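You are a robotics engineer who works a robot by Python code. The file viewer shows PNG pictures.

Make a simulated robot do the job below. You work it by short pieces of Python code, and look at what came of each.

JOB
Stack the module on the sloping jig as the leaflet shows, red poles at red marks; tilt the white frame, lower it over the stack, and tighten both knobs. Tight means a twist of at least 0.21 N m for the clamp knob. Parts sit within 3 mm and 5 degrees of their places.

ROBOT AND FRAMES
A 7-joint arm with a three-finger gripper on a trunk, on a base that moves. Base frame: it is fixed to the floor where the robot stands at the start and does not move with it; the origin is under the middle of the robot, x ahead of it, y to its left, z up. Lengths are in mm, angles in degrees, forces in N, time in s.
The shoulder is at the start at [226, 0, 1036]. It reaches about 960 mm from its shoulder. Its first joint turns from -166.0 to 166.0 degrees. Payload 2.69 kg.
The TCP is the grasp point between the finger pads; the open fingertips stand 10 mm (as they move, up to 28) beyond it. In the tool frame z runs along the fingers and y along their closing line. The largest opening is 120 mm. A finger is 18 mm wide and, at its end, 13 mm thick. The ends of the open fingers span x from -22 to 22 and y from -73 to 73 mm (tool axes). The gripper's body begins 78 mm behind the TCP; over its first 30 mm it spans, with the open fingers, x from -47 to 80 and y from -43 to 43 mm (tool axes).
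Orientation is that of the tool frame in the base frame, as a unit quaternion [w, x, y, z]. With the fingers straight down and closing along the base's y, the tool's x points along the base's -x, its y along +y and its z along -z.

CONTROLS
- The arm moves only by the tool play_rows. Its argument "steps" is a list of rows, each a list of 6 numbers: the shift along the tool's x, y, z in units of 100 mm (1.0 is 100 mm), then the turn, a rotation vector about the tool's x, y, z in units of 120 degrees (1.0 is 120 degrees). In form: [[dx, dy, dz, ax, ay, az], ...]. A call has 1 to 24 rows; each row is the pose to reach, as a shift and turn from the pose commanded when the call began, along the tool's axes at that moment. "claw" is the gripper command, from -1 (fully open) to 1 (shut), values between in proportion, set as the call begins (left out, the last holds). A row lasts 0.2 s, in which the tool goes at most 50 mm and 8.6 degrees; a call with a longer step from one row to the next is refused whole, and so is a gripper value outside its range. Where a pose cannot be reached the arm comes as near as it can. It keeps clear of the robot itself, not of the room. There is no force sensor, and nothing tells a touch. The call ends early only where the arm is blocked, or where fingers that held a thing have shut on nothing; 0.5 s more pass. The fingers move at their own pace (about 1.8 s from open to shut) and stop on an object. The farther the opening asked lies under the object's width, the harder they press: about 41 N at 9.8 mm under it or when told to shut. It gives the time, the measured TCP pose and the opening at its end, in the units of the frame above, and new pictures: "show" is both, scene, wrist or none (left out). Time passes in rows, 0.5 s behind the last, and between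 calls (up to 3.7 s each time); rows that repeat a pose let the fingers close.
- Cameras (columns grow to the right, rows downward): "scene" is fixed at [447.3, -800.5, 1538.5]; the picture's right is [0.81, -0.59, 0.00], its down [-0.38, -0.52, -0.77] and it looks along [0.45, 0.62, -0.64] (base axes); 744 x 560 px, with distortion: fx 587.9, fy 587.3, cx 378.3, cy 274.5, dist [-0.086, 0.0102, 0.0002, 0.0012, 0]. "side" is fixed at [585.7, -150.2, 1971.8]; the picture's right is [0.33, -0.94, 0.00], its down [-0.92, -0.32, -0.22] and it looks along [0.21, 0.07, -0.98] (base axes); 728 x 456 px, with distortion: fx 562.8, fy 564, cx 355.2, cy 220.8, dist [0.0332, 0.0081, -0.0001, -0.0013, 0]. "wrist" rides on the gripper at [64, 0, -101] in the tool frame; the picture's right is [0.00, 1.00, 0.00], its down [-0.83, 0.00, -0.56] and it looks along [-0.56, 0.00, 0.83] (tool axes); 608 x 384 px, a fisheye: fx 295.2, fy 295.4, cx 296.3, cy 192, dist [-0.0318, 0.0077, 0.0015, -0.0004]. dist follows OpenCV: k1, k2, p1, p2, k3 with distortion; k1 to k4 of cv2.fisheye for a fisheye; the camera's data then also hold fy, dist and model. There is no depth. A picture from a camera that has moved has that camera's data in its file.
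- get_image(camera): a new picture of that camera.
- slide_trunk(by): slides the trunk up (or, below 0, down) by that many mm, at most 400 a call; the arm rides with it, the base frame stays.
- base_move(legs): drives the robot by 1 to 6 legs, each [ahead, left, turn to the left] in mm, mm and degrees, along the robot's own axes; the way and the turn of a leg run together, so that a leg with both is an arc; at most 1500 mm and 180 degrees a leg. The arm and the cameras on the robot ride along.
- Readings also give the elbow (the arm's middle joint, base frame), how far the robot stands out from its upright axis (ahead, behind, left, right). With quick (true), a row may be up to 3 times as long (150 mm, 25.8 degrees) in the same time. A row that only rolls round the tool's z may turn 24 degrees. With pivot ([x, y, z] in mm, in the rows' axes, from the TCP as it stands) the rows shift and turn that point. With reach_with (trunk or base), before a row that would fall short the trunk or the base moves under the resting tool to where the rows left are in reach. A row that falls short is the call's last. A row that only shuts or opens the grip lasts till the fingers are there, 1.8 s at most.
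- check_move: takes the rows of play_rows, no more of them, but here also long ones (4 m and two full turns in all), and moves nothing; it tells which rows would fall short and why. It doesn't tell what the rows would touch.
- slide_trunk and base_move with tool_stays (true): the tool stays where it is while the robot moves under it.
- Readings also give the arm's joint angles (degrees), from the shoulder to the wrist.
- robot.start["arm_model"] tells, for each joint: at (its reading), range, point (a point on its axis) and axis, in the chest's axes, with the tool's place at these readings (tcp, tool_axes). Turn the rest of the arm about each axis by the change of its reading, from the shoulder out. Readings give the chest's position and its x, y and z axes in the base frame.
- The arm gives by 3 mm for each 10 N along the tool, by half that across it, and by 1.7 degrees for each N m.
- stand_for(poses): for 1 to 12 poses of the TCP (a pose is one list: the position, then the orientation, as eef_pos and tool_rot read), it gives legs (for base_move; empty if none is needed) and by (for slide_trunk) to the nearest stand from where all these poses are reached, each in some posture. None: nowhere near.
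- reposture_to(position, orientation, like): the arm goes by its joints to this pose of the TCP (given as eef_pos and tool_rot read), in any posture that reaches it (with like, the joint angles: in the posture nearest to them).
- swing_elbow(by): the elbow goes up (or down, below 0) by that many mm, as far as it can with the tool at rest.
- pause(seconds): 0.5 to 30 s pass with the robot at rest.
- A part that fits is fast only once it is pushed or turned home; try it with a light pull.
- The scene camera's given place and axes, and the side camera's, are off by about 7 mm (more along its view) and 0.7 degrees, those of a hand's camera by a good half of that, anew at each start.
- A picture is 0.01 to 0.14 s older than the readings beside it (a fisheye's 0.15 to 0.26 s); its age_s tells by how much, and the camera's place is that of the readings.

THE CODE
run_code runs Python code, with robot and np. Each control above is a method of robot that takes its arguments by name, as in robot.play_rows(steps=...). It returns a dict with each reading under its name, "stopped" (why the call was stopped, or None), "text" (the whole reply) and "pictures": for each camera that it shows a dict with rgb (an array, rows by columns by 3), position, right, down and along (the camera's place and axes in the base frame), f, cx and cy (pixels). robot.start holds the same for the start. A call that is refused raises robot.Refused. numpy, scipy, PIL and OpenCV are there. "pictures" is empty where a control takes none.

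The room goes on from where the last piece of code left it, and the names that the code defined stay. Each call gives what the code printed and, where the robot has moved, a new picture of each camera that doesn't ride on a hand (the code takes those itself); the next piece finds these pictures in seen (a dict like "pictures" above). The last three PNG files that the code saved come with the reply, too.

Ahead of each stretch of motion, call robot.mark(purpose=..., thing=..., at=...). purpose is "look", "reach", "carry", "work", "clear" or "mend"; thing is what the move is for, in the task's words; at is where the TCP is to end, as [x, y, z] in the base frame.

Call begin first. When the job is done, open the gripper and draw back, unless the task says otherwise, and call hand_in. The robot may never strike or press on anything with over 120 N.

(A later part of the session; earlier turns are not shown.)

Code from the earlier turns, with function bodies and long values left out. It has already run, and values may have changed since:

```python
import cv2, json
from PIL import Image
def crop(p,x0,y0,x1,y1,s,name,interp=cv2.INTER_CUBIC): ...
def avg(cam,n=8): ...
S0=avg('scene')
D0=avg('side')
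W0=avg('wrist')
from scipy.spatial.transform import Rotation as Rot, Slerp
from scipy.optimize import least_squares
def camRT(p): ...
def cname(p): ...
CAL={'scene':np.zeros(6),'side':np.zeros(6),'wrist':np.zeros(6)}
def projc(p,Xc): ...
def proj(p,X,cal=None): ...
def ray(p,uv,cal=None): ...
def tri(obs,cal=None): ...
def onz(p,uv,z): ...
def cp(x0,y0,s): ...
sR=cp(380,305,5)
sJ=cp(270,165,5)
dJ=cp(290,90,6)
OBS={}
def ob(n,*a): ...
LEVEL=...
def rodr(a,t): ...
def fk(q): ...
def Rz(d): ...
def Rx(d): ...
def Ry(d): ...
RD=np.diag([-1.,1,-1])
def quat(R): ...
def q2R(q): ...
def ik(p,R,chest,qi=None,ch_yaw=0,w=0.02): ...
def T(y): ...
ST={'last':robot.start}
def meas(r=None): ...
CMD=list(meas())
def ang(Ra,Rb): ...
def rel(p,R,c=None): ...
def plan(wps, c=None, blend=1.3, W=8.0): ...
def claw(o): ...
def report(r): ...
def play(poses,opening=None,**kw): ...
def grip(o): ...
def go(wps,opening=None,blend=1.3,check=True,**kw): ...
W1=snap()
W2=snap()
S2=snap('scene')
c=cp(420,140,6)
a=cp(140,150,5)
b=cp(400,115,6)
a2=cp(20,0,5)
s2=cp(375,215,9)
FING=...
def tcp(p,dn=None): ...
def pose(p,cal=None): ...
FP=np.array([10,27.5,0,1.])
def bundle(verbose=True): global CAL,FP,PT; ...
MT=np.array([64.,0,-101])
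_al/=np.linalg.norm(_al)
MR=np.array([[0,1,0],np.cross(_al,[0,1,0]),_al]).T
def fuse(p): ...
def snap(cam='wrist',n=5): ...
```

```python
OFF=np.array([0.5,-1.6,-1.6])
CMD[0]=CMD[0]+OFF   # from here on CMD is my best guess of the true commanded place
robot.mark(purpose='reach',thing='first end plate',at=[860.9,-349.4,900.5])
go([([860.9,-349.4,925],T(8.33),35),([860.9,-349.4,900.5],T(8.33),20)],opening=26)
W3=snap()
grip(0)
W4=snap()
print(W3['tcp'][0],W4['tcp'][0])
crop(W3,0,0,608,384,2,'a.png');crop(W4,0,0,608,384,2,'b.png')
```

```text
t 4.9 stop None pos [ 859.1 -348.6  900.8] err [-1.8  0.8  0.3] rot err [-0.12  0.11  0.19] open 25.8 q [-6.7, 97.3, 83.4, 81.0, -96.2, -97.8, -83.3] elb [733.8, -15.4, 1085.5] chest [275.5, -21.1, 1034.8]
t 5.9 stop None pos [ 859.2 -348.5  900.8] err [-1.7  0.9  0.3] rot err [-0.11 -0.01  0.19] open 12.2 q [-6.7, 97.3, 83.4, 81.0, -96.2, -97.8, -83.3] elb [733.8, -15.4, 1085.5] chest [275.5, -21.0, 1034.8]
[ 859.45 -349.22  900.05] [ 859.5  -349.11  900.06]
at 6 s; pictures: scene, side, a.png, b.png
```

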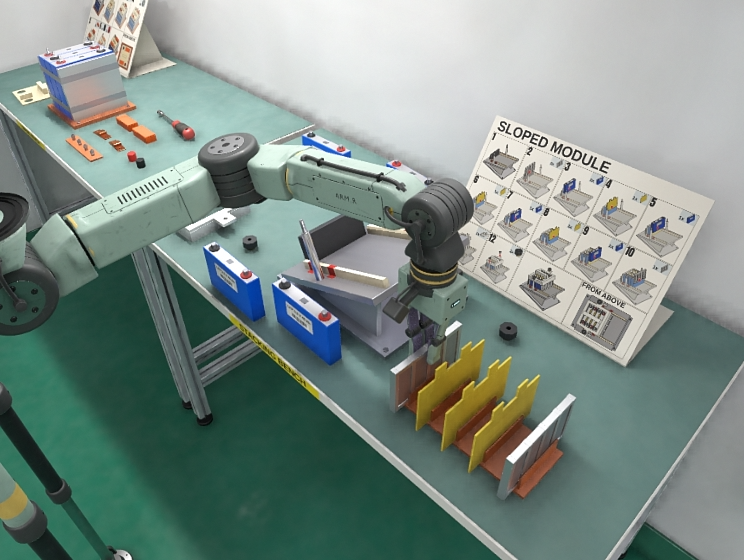

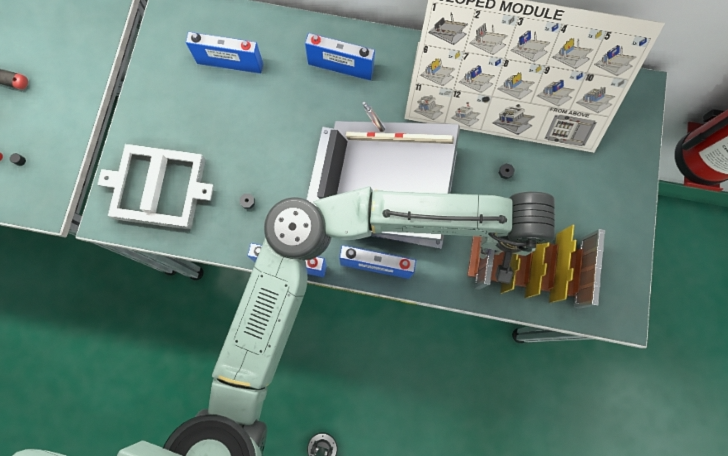

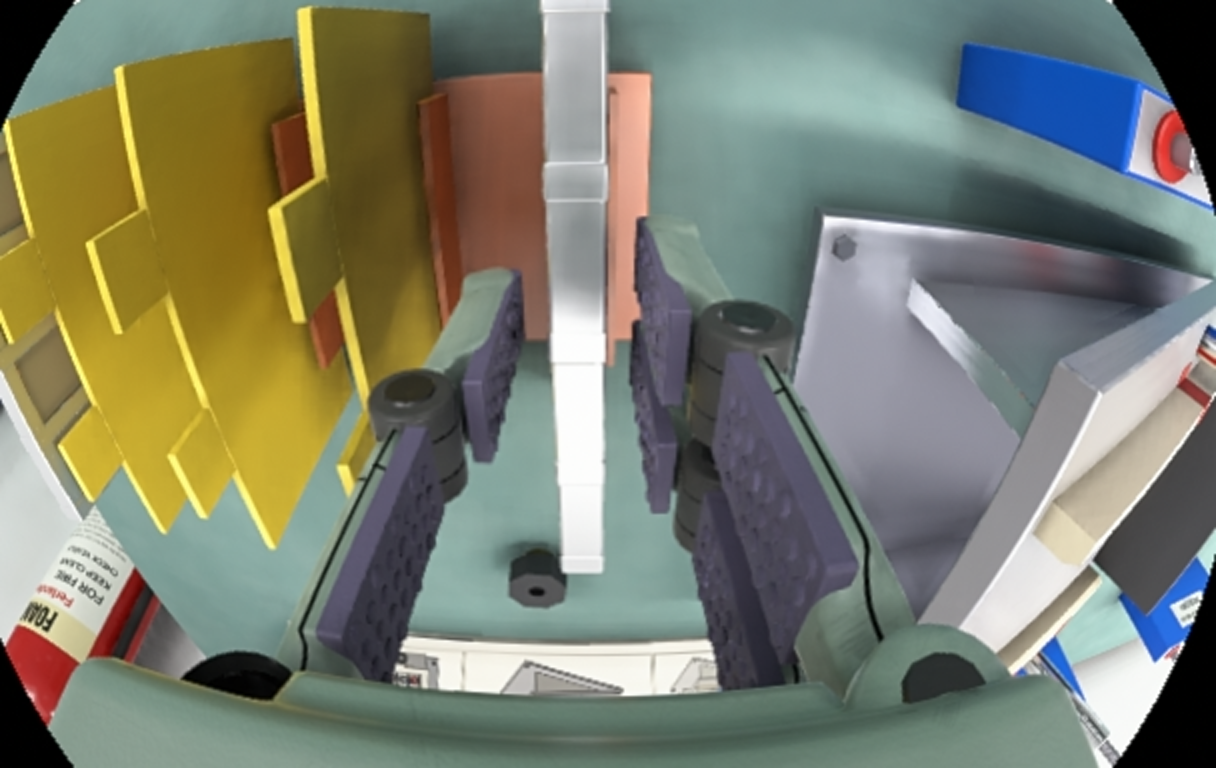

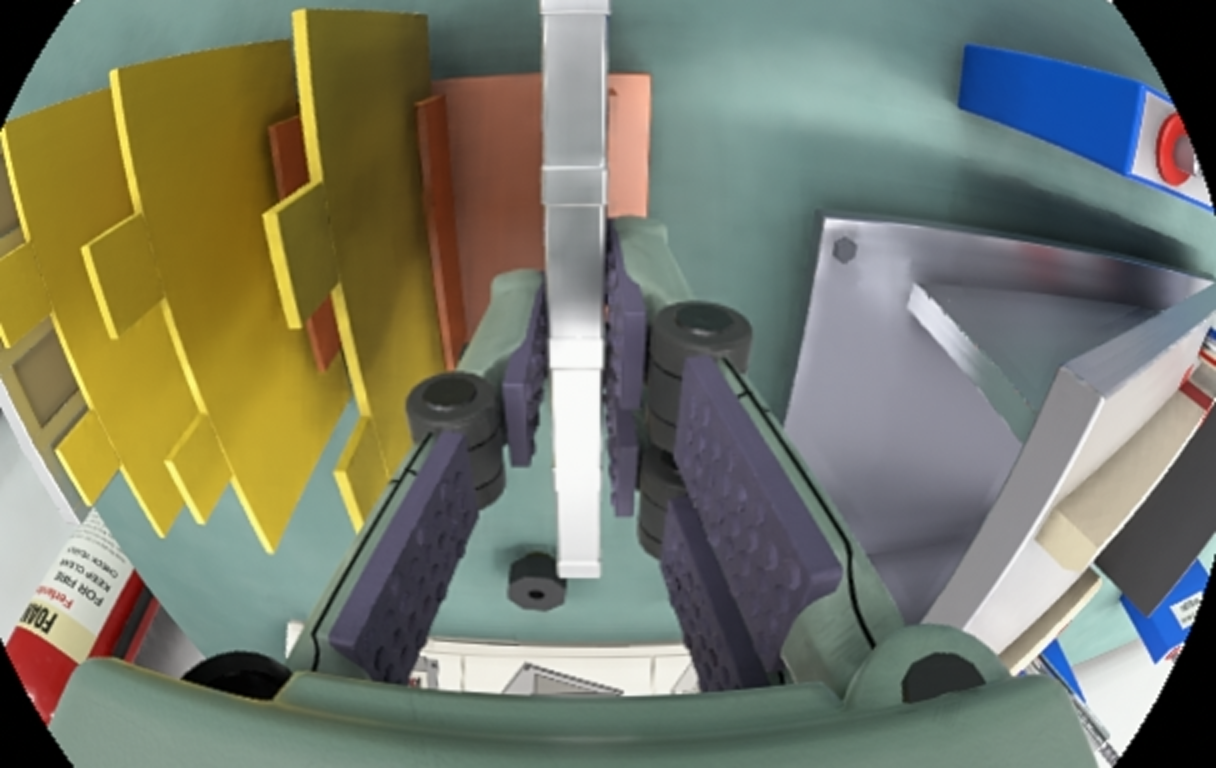

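```python
W4b=snap();print(np.abs(W4b['rgb'].astype(float)-W4['rgb']).mean(),np.abs(W3['rgb'].astype(float)-W4['rgb']).mean())
JA,JS=8.35,21.5
RJ=Rz(JA)@Rx(-JS);OJ=np.array([916.,-17,849.5])
def J(x,y,z):return OJ+RJ@np.array([x,y,z],float)
def toJ(p):return RJ.T@(np.array(p)-OJ)
for n in ['postF','postN','m2','m4','m3','deckNH','deckFH','deckNL','wallFT','wallNT','wallFB','railNo','railNob']: print(n,toJ(PT[n]))
OJ=J((toJ(PT['postF'])[0]+toJ(PT['postN'])[0])/2,0,0);print(OJ)
h=J(-1.4,-22,84+38)
robot.mark(purpose='carry',thing='first end plate',at=list(J(0,-6,84)))
go([([860.9,-349.4,940],T(8.33),28),([866,-345,1030],T(8.33)),([895,-290,1062],T(8.33)),([945,-190,1060],Rz(JA)@Rx(-8)@RD),(J(-1.4,-50,150),RJ@RD),(h,RJ@RD,25)])
```

```text
3.5299493443896197 12.039319490131579
postF [105.21 -70.82 110.46]
postN [-100.77  -70.82  110.48]
m2 [ 83.72 -55.41  14.26]
m4 [  84.37 -116.29   14.02]
m3 [-80.25 -85.63  13.11]
deckNH [-115.39 -230.04   -4.3 ]
deckFH [ 118.61 -228.73   -1.57]
deckNL [-115.35   39.67   -3.09]
wallFT [72.83  1.63 55.49]
wallNT [-72.78  -1.16  56.96]
wallFB [71.37  0.01 -0.25]
railNo [ -83.68 -225.08   11.78]
railNob [ -83.67 -224.01   -3.1 ]
[918.2  -16.68 849.5 ]
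t 7.5 stop stopped in row 7: the held thing left the tool; the commanded pose is now the measured one pos [ 897.5 -279.5 1060.7] err [ -15.79 -286.61   89.63] rot err [-20.25   0.26   0.28] open 0.0 q [-9.7, 108.1, 73.5, 67.7, -102.1, -110.5, -71.0] elb [715.3, 6.0, 1156.1] chest [276.0, -19.4, 1036.5]
t: 7.5
eef_pos: [897.5, -279.5, 1060.7]
tool_rot: [-0.001, -0.07, 0.998, -0.011]
opening: 0.0
joint angles: [-9.7, 108.1, 73.5, 67.7, -102.1, -110.5, -71.0]
elbow: [715.3, 6.0, 1156.1]
joints allow a turn about the tool's z of: [240.0, -100.0]
trunk travel left (down, up): [-613.0, 0.0]
robot x, y, heading: [149.7, -21.7, 0.1]
stands out: [797.0, 306.0, 306.0, 306.0]
chest position: [276.0, -19.4, 1036.5]
chest axes: [[1.0, 0.0002, 0.0], [-0.0002, 1.0, -0.0007], [0.0, 0.0007, 1.0]]
stopped in row 7: the held thing left the tool; the commanded pose is now the measured one
Traceback (most recent call last):
  File "code17", line 11, in <module>
    go([([860.9,-349.4,940],T(8.33),28),([866,-345,1030],T(8.33)),([895,-290,1062],T(8.33)),([945,-190,1060],Rz(JA)@Rx(-8)@RD),(J(-1.4,-50,150),RJ@RD),(h,RJ@RD,25)])
    ~~^^^^^^^^^^^^^^^^^^^^^^^^^^^^^^^^^^^^^^^^^^^^^^^^^^^^^^^^^^^^^^^^^^^^^^^^^^^^^^^^^^^^^^^^^^^^^^^^^^^^^^^^^^^^^^^^^^^^^^^^^^^^^^^^^^^^^^^^^^^^^^^^^^^^^^^^^^^^^^^
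  File "code11", line 7, in go
    return play(ps,opening,**kw)
  File "code10", line 34, in play
    print(r['text']);CMD[0],CMD[1]=meas(r);raise RuntimeError('stopped')
                                           ^^^^^^^^^^^^^^^^^^^^^^^^^^^^^
RuntimeError: stopped
at 8 s; pictures: scene, side
```

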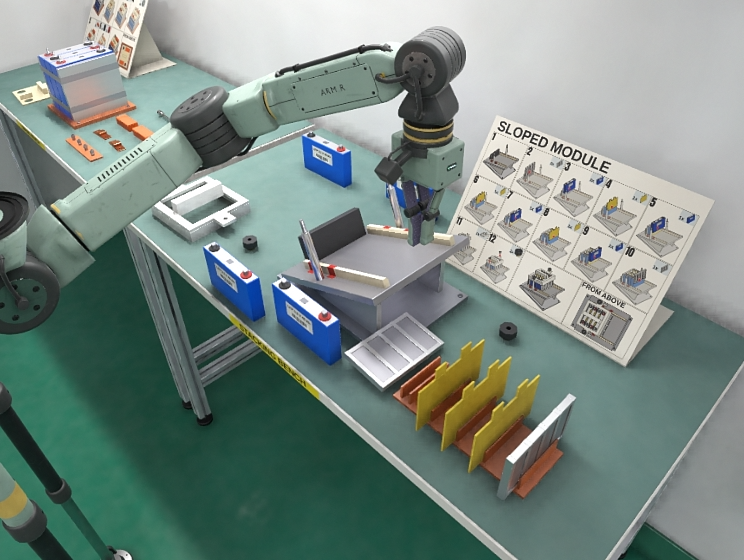

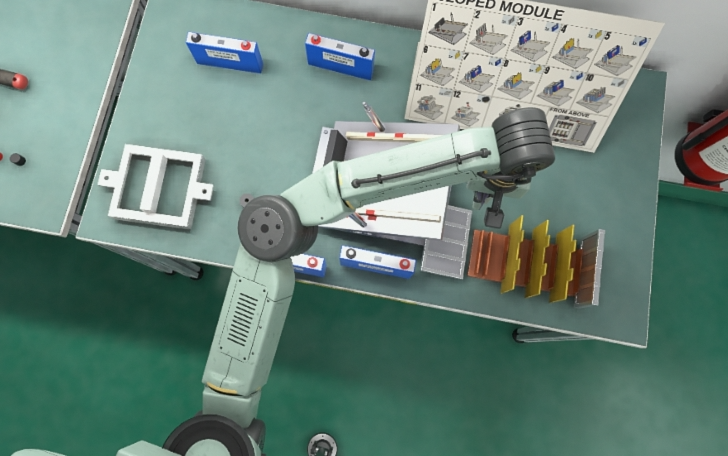

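```python
W5a=snap()
r=robot.pause(seconds=0.5);report(r)
W5=snap();S5=snap('scene');print(W5['tcp'][0],np.abs(W5a['rgb'].astype(float)-W5['rgb']).mean())
crop(W5,0,0,608,384,2.5,'a.png');crop(S5,270,120,480,330,5,'b.png')
```

```text
t 8.3 stop None pos [ 897.3 -279.8 1060.6] err [-0.2 -0.3 -0.1] rot err [0. 0. 0.] open 0.0 q [-9.8, 108.1, 73.5, 67.8, -102.1, -110.5, -71.0] elb [715.3, 6.0, 1156.1] chest [275.7, -19.0, 1036.0]
[ 898.09 -280.85 1060.13] 3.469896461531433
at 8 s; pictures: scene, side, a.png, b.png
```

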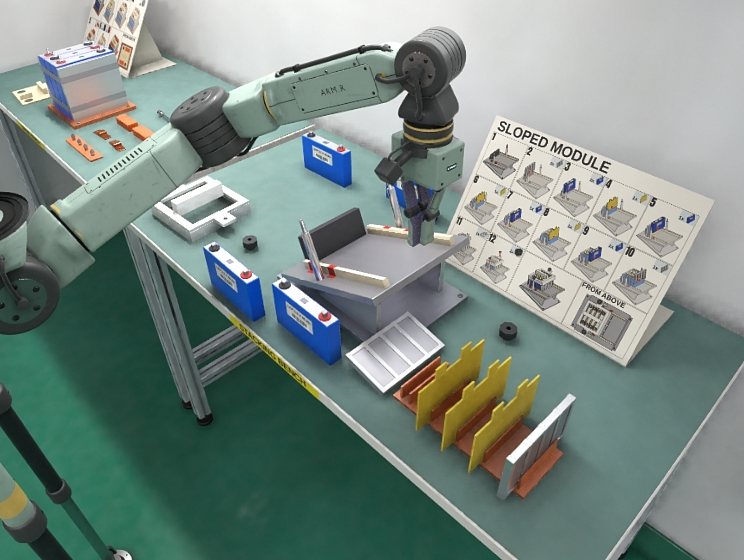

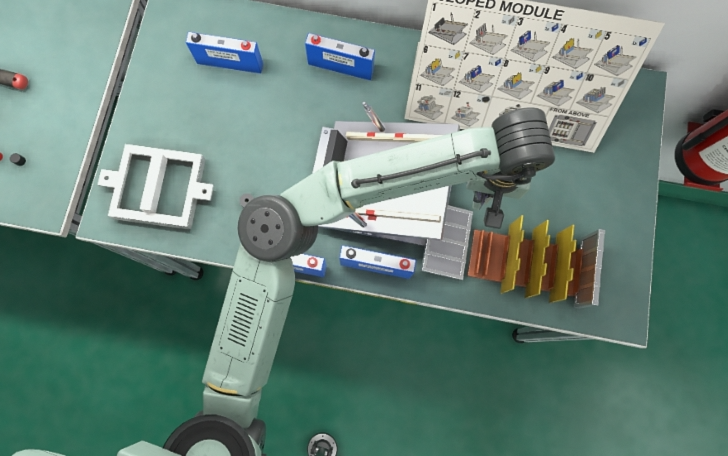

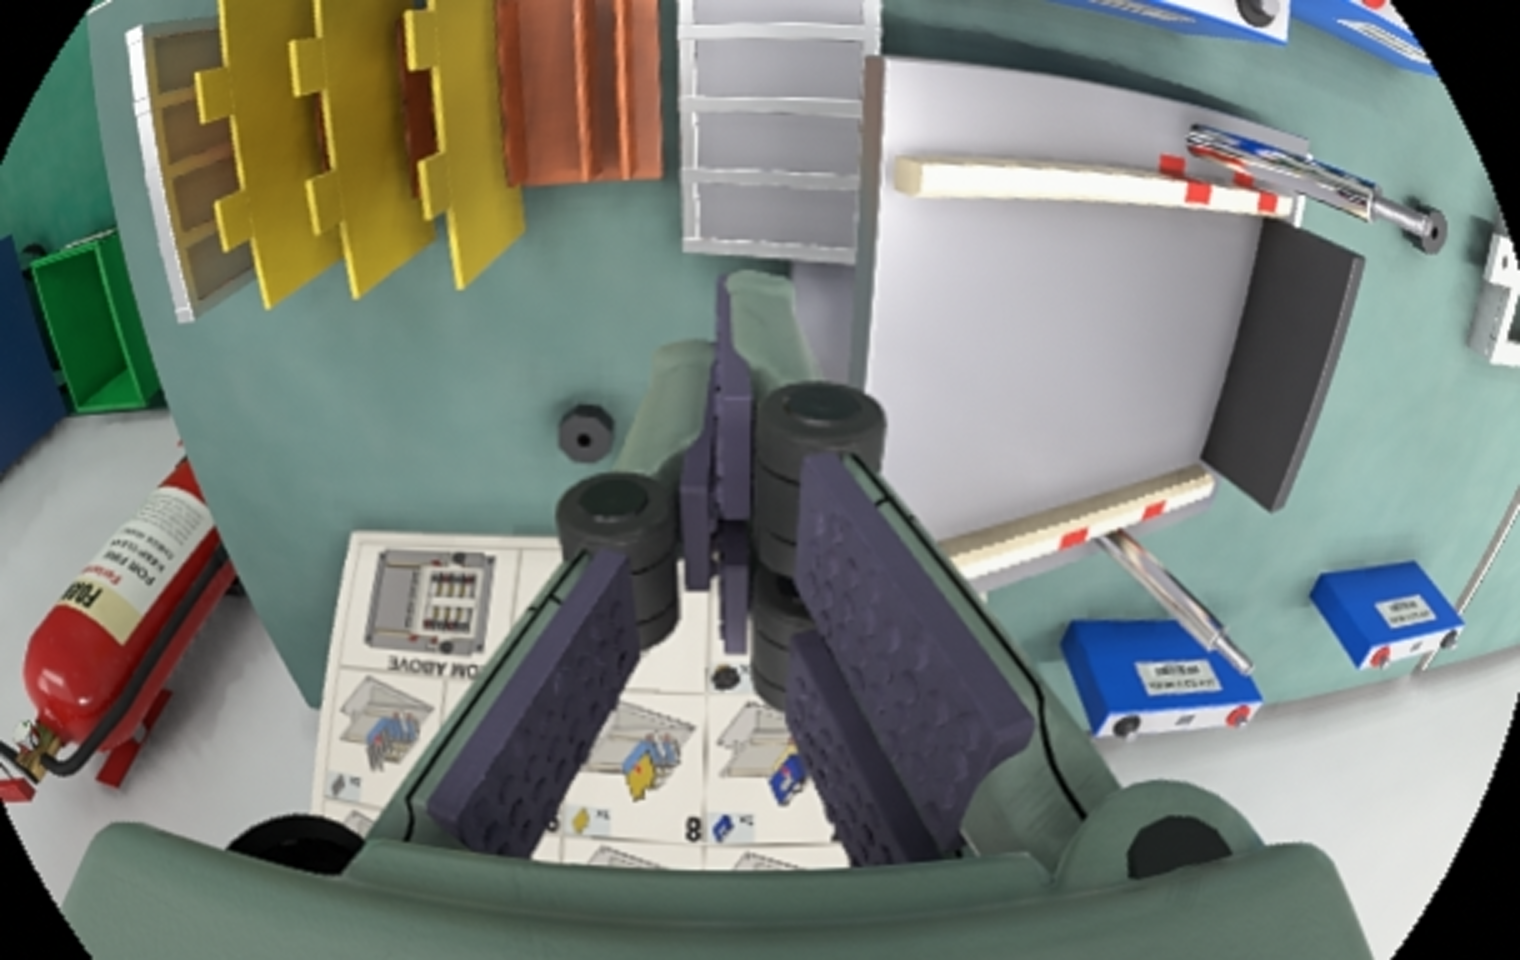

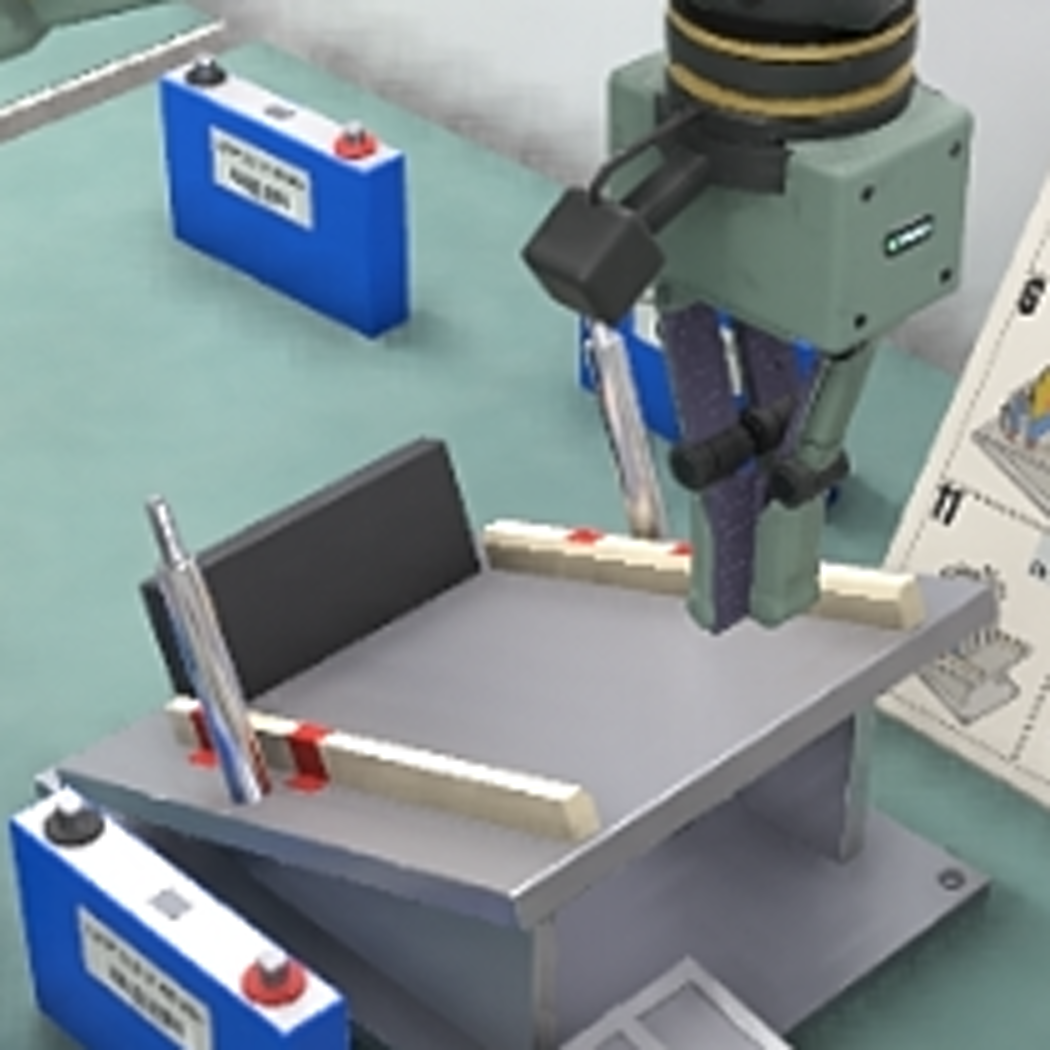

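```python
D5=snap('side')
crop(W4b,200,60,400,300,6,'a.png');crop(S5,325,285,475,435,8,'b.png')
im=np.hstack([D0['rgb'][190:315,400:620],]);im2=D5['rgb'][190:315,400:620]
crop(np.vstack([im,im2]),0,0,220,250,6,'c.png')
```

```text
at 8 s; pictures: a.png, b.png, c.png
```

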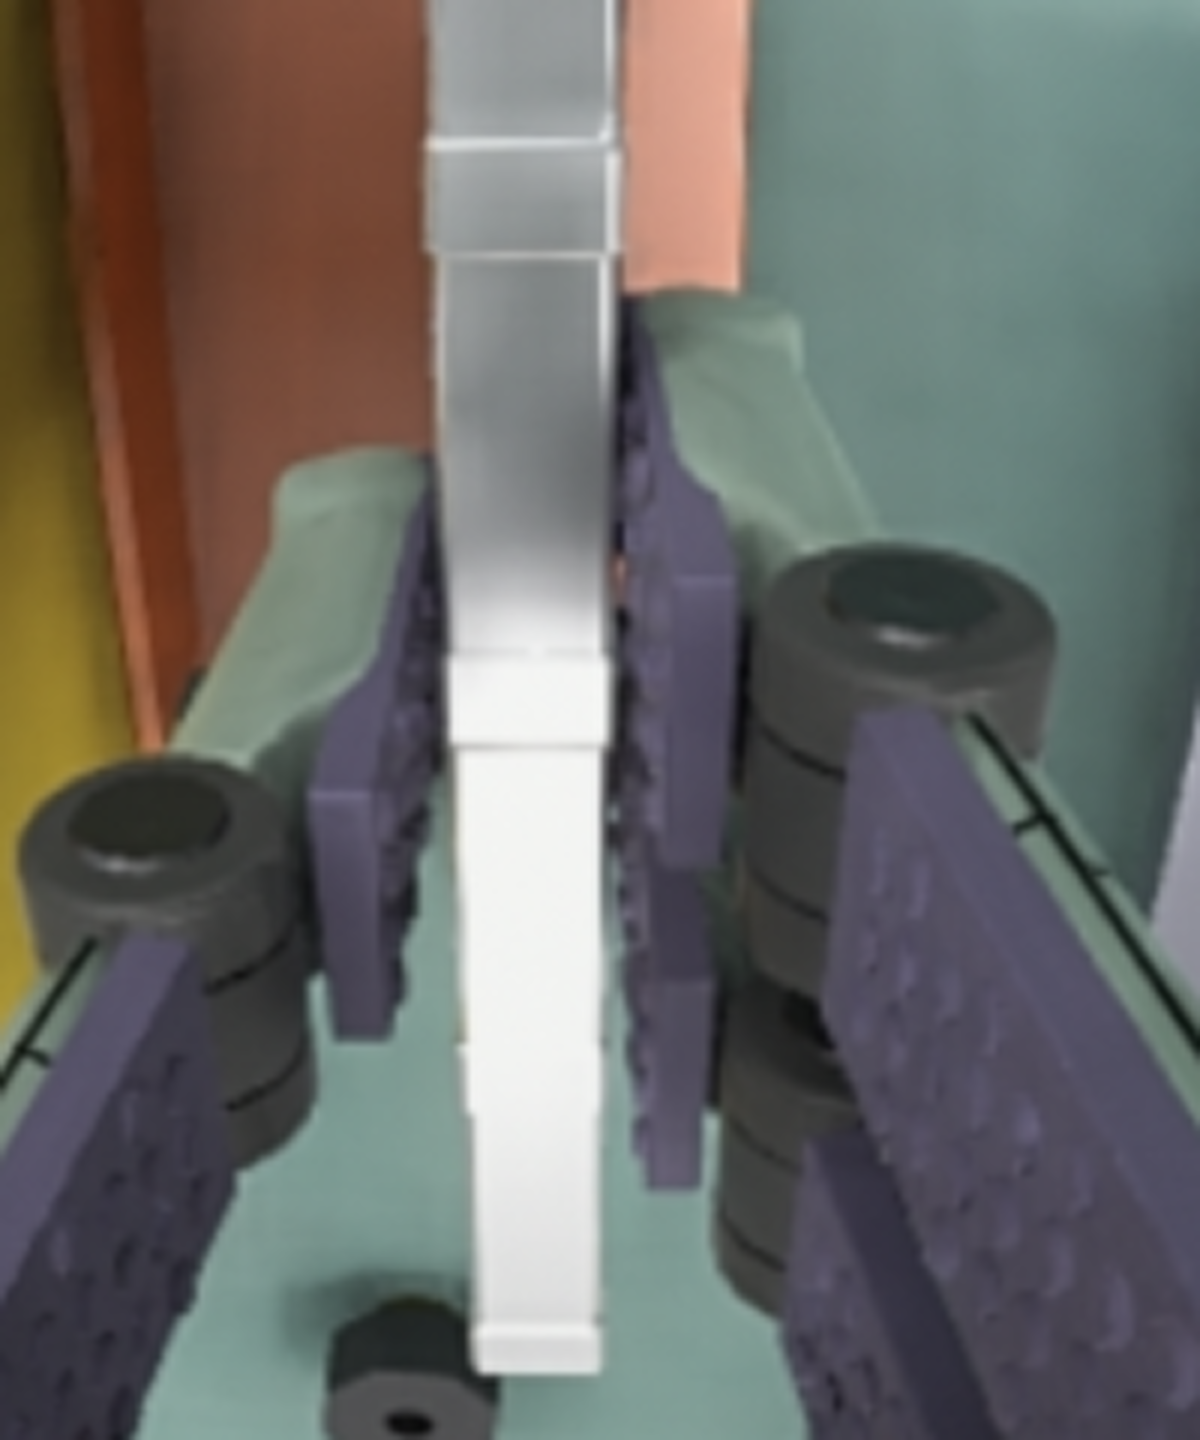

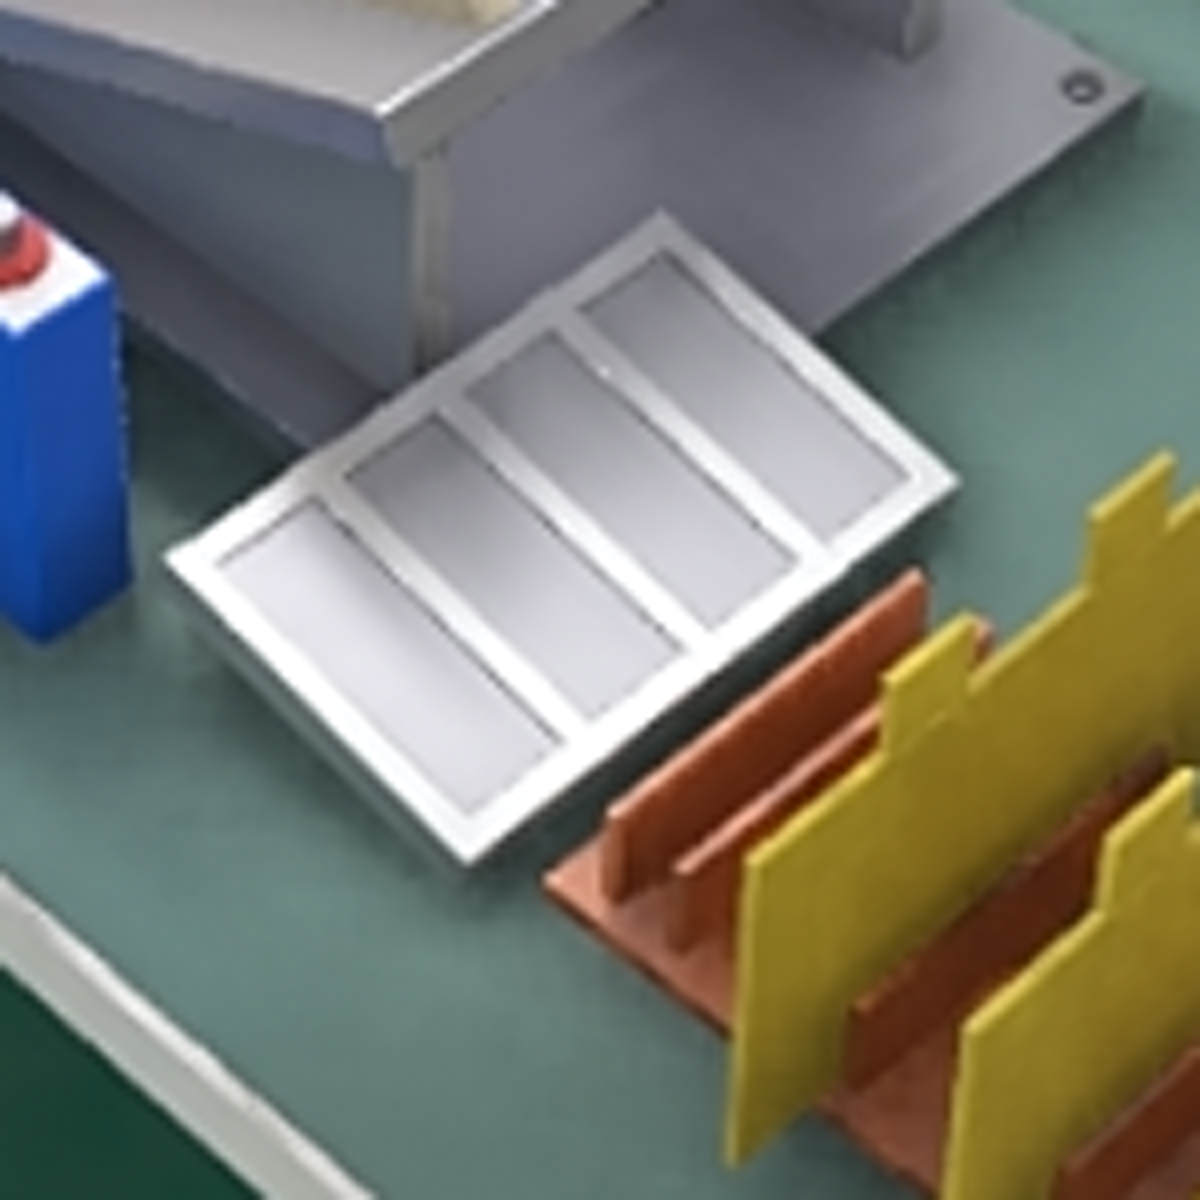

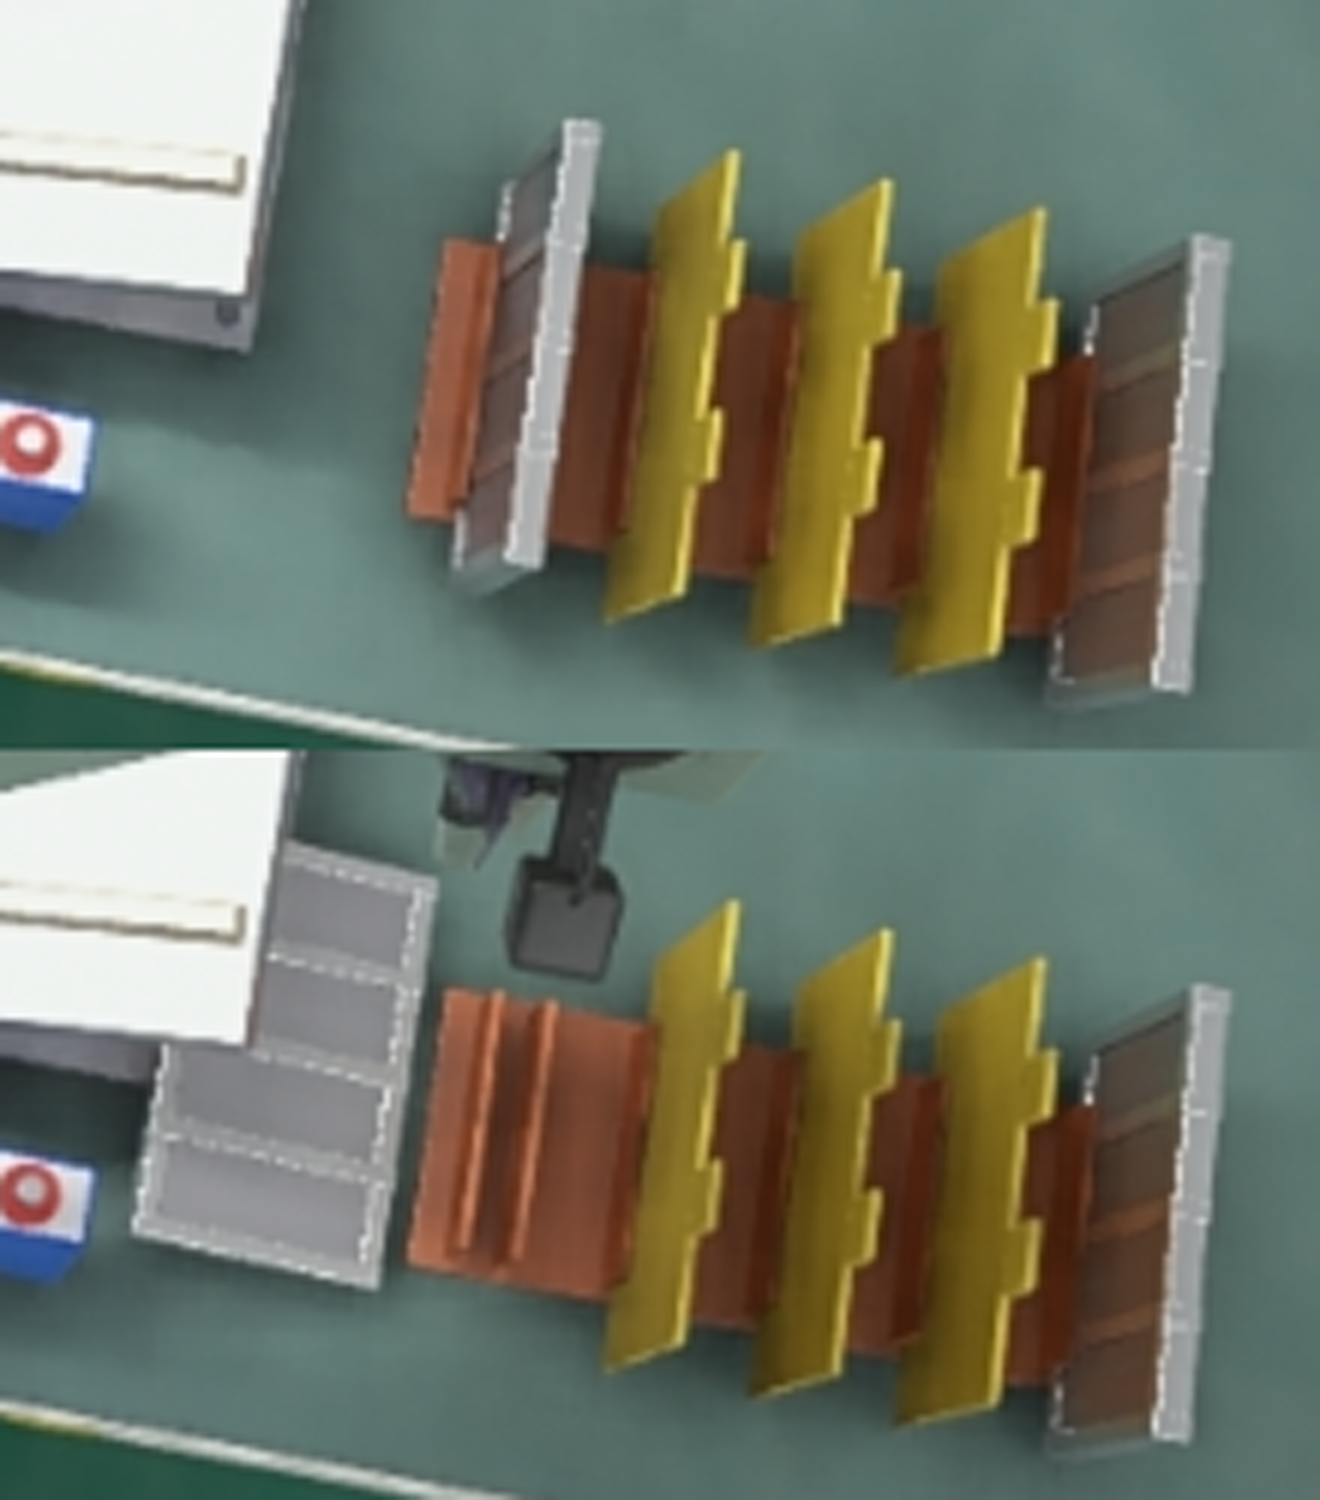

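```python
crop(W5,340,0,608,150,6,'a.png');crop(W5,360,140,608,305,6,'b.png');crop(W5,40,0,360,200,5,'c.png')
```

```text
at 8 s; pictures: a.png, b.png, c.png
```

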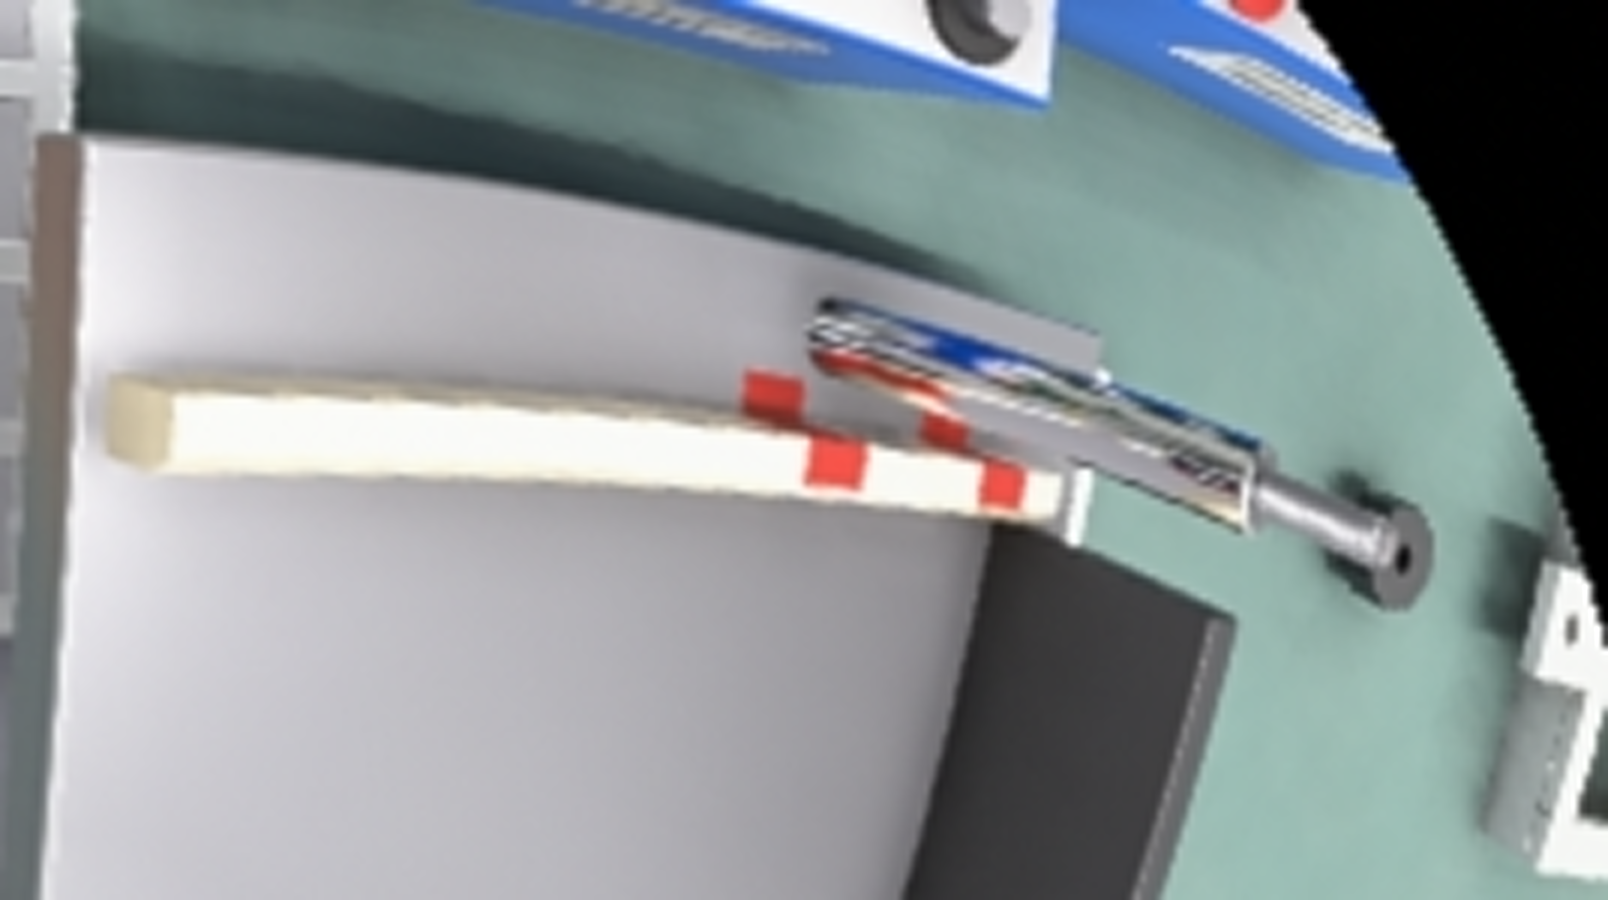

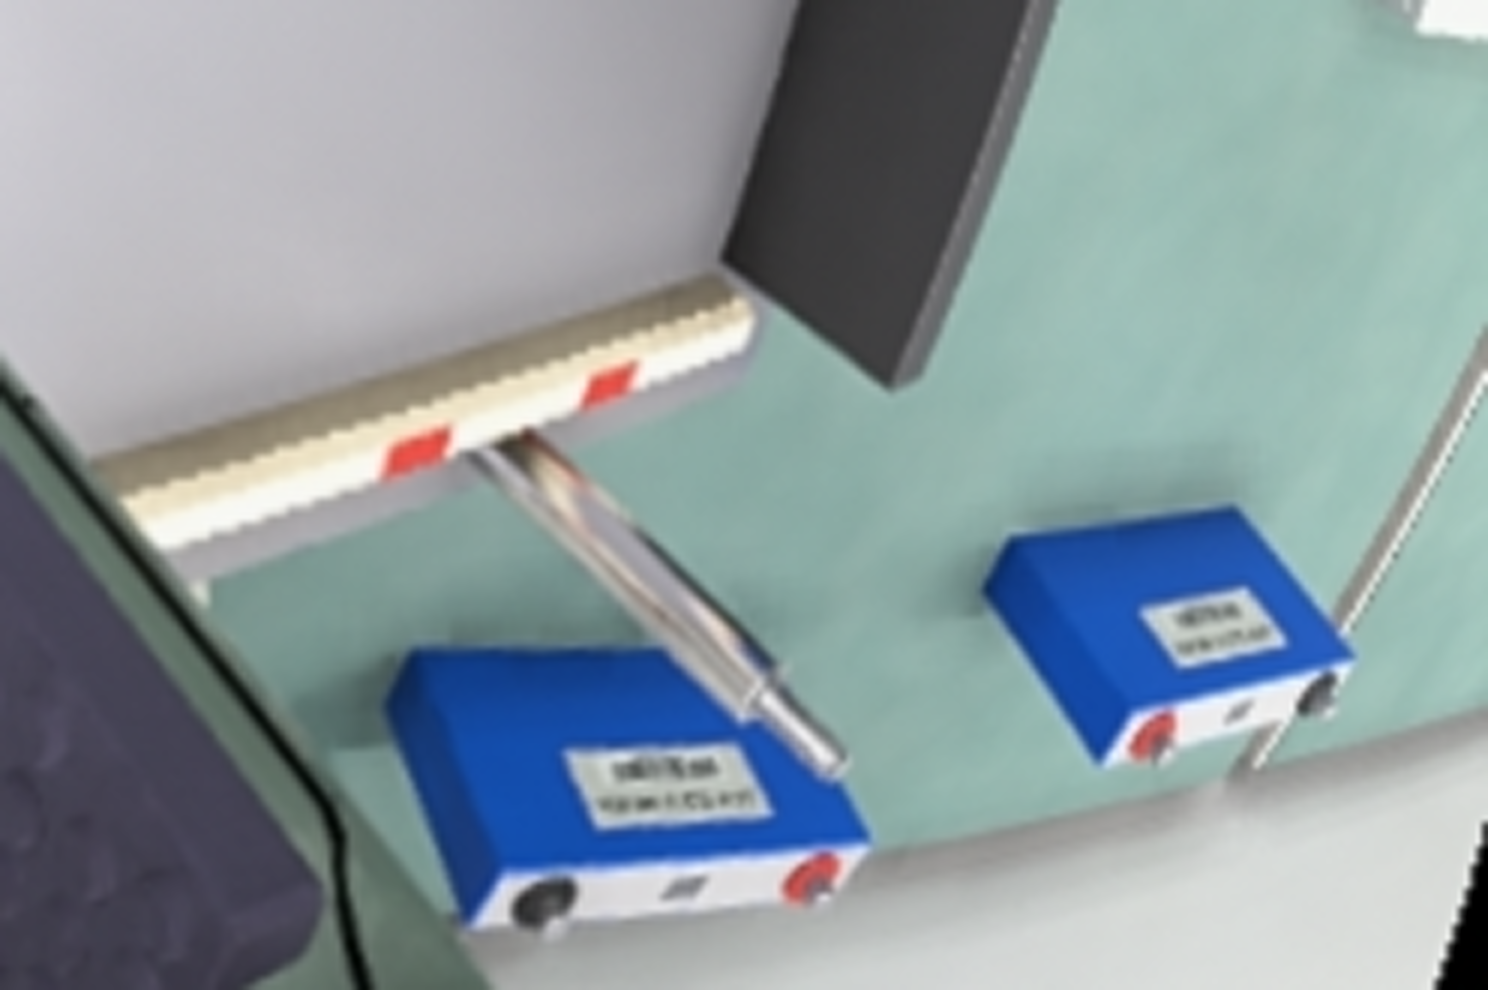

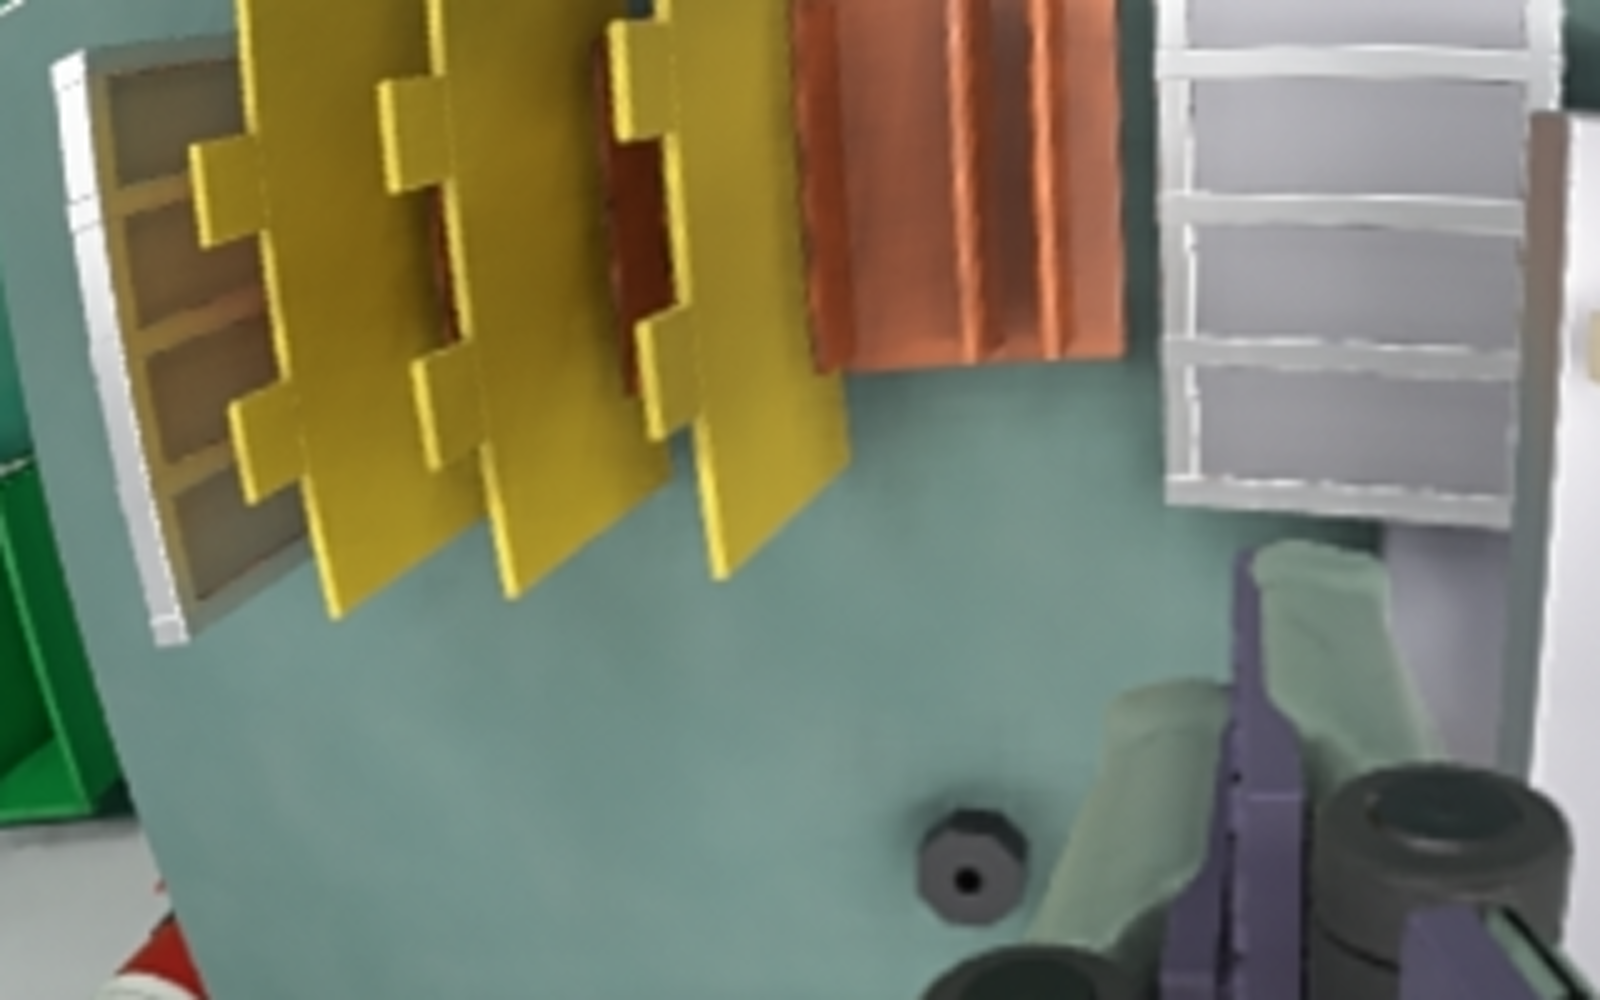

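```python
a=cp(340,0,6);b=cp(360,140,6);c=cp(40,0,5)
for n,u in [('deckNH',a(82,135)),('deckNL',a(1104,329)),('m3',a(836,463)),('m1',a(1002,486)),('railNo',a(175,392)),('postN',a(1386,545)),('k1',a(1402,558)),('fhR',a(1572,629)),('wallNT',a(1214,616)),('f_fr',a(1538,872)),
('wallFB',b(720,260)),('wallFT',b(890,392)),('m2',b(611,385)),('m4',b(417,452)),('postF',b(836,769)),('ventB',b(684,888)),('ventA',b(1239,712)),('B_nrb',b(412,649)),('B_nl',b(871,840)),('A_nrb',b(1012,536)),('A_nlb',b(1237,506)),('A_nl',b(1355,655)),
('p2_nr',c(51,66)),('p2_nl',c(84,50)),('p2_fr',c(155,645)),('p2_fl',c(189,641)),('s3_f',c(336,618)),('s2_f',c(513,599)),('s1_f',c(719,579)),('k2',c(967,880)),
('s3_t0',c(195,146)),('s3_t1',c(207,247)),('s3_t2',c(234,402)),('s3_t3',c(253,503)),('s2_t0',c(384,82)),('s2_t1',c(394,193)),('s2_t2',c(418,361)),('s2_t3',c(434,470)),('s1_t0',c(615,22)),('s1_t1',c(624,140)),('s1_t2',c(643,322)),('s1_t3',c(656,438))]:
    ob(n,(W5,u))
ob('s1_t2',(S0,sR(410,219)));ob('s1_t3',(S0,sR(455,182)));ob('m1',(W2,cp(368,0,6)(1188,912)))
bundle(False)
for n in ['postF','postN','m1','m2','m4','m3','deckNH','deckFH','deckNL','wallFT','wallNT','wallFB','railNo','railNob']: print(n,toJ(PT[n]),np.abs(tri(OBS[n])[1]).max().round(2))
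p2=np.mean([PT['p2_'+k] for k in ('nl','nr','fl','fr')],0);print(p2)
robot.mark(purpose='reach',thing='end plate in the rack',at=[*p2[:2],892])
r=robot.base_move(legs=[[0,-100,0]]);ST['last']=r;CMD[:]=meas(r);report(r)
w=snap();CMD[:]=w['tcp']
go([([893,-520,1000],T(8.33)),([p2[0],p2[1],950],T(8.33),30)],opening=30,blend=1.8)
```

```text
dn [-0.21  0.41 -0.11  0.05  0.11  0.07]
dn [-0.24 -0.31 -0.03  0.03  0.01 -0.07]
dn [ 0.66 -0.18  0.28  0.01 -0.1   0.01]
dn [ 0.17  0.02 -0.04 -0.07 -0.02 -0.04]
{'scene': array([-1.26,  0.95, -1.15,  0.41, -0.19, -0.08]), 'side': array([ 3.39,  4.54,  2.09,  0.18,  0.47, -0.36]), 'wrist': array([ 3.05,  0.22,  4.49, -0.09,  0.22, -0.04])} [ 9.54 28.32  0.1   0.98] 126.764940339762 673 [1.26 1.07 1.37 0.06 0.08 0.08 2.42 2.73 1.71 0.14 0.13 0.09 0.24 0.35 0.82 0.07 0.07 0.08 0.5  0.61 0.24 0.01]
postF [102.04 -70.96 110.54] 0.44
postN [-104.45  -71.61  110.7 ] 0.42
m1 [-83.57 -27.27  14.78] 0.14
m2 [ 80.37 -55.48  14.54] 0.17
m4 [  80.8  -116.43   14.2 ] 0.49
m3 [-83.37 -85.97  13.42] 0.88
deckNH [-118.32 -230.17   -3.96] 0.77
deckFH [ 115.49 -228.57   -1.37] 0.13
deckNL [-119.16   38.5    -2.15] 0.82
wallFT [69.78  1.44 55.61] 0.24
wallNT [-74.44  -1.1   56.78] 1.0
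wallFB [68.41 -0.13 -0.15] 0.52
railNo [ -86.8  -225.15   12.15] 0.38
railNob [ -86.46 -223.97   -2.9 ] 0.26
[ 890.97 -552.11  894.58]
t 10.0 stop None pos [ 898.7 -383.  1060.2] err [0. 0. 0.] rot err [0. 0. 0.] open 0.0 q [-9.8, 108.1, 73.5, 67.8, -102.1, -110.5, -71.0] elb [712.3, -95.7, 1156.0] chest [276.9, -122.2, 1036.5]
t 12.1 stop None pos [ 889.2 -551.7  951. ] err [-1.77  0.41  1.  ] rot err [ 0.01 -0.11  0.18] open 30.0 q [15.7, 100.5, 82.3, 47.8, -92.6, -102.7, -72.6] elb [707.7, -250.7, 1105.5] chest [276.9, -122.5, 1036.5]
at 12 s; pictures: scene, side
```

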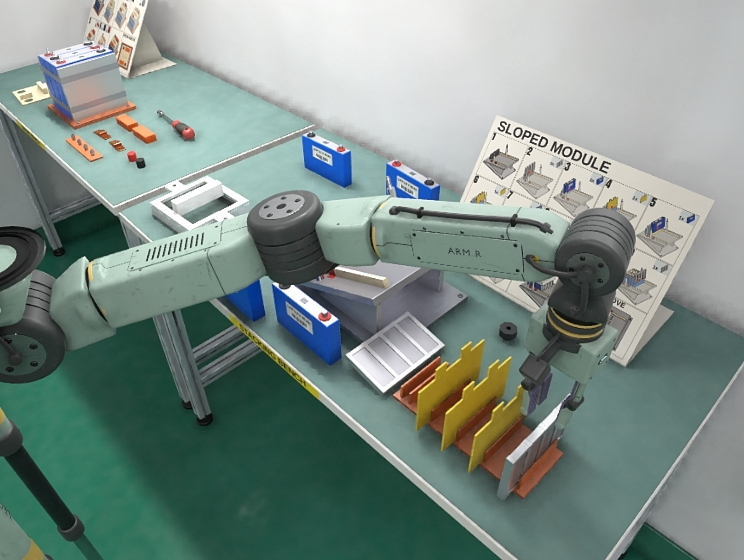

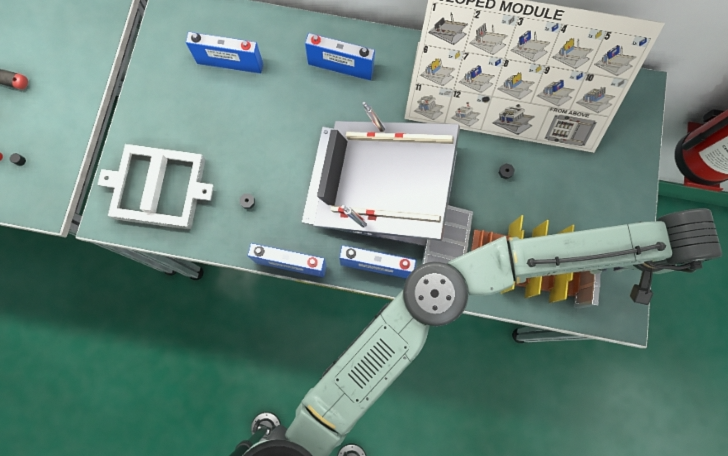

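```python
W6=snap();print(W6['tcp'][0])
def overlay(p,segs=(),pts=(),box=None,s=2.5,name='a.png'):
    x0,y0,x1,y1=box or (0,0,p['rgb'].shape[1],p['rgb'].shape[0])
    im=cv2.resize(np.ascontiguousarray(p['rgb'][y0:y1,x0:x1]),None,fx=s,fy=s,interpolation=cv2.INTER_CUBIC)
    f=lambda X:np.clip(((proj(p,X)-[x0,y0]+.5)*s-.5)*16,-1e6,1e6).round().astype(np.int32)
    for sg in segs:
        X=np.linspace(sg[0],sg[1],20) if len(sg)==2 else np.array(sg)
        cv2.polylines(im,[f(X)],False,(255,0,255),1,cv2.LINE_AA,4)
    for X in pts: cv2.circle(im,tuple(map(int,f(X)[0])),40,(255,0,0),-1,cv2.LINE_AA,4)
    Image.fromarray(im).save(name)
overlay(W6,pts=[v for k,v in PT.items() if not k.startswith('p1')])
```

```text
[ 890.36 -552.65  951.85]
at 12 s; pictures: a.png
```

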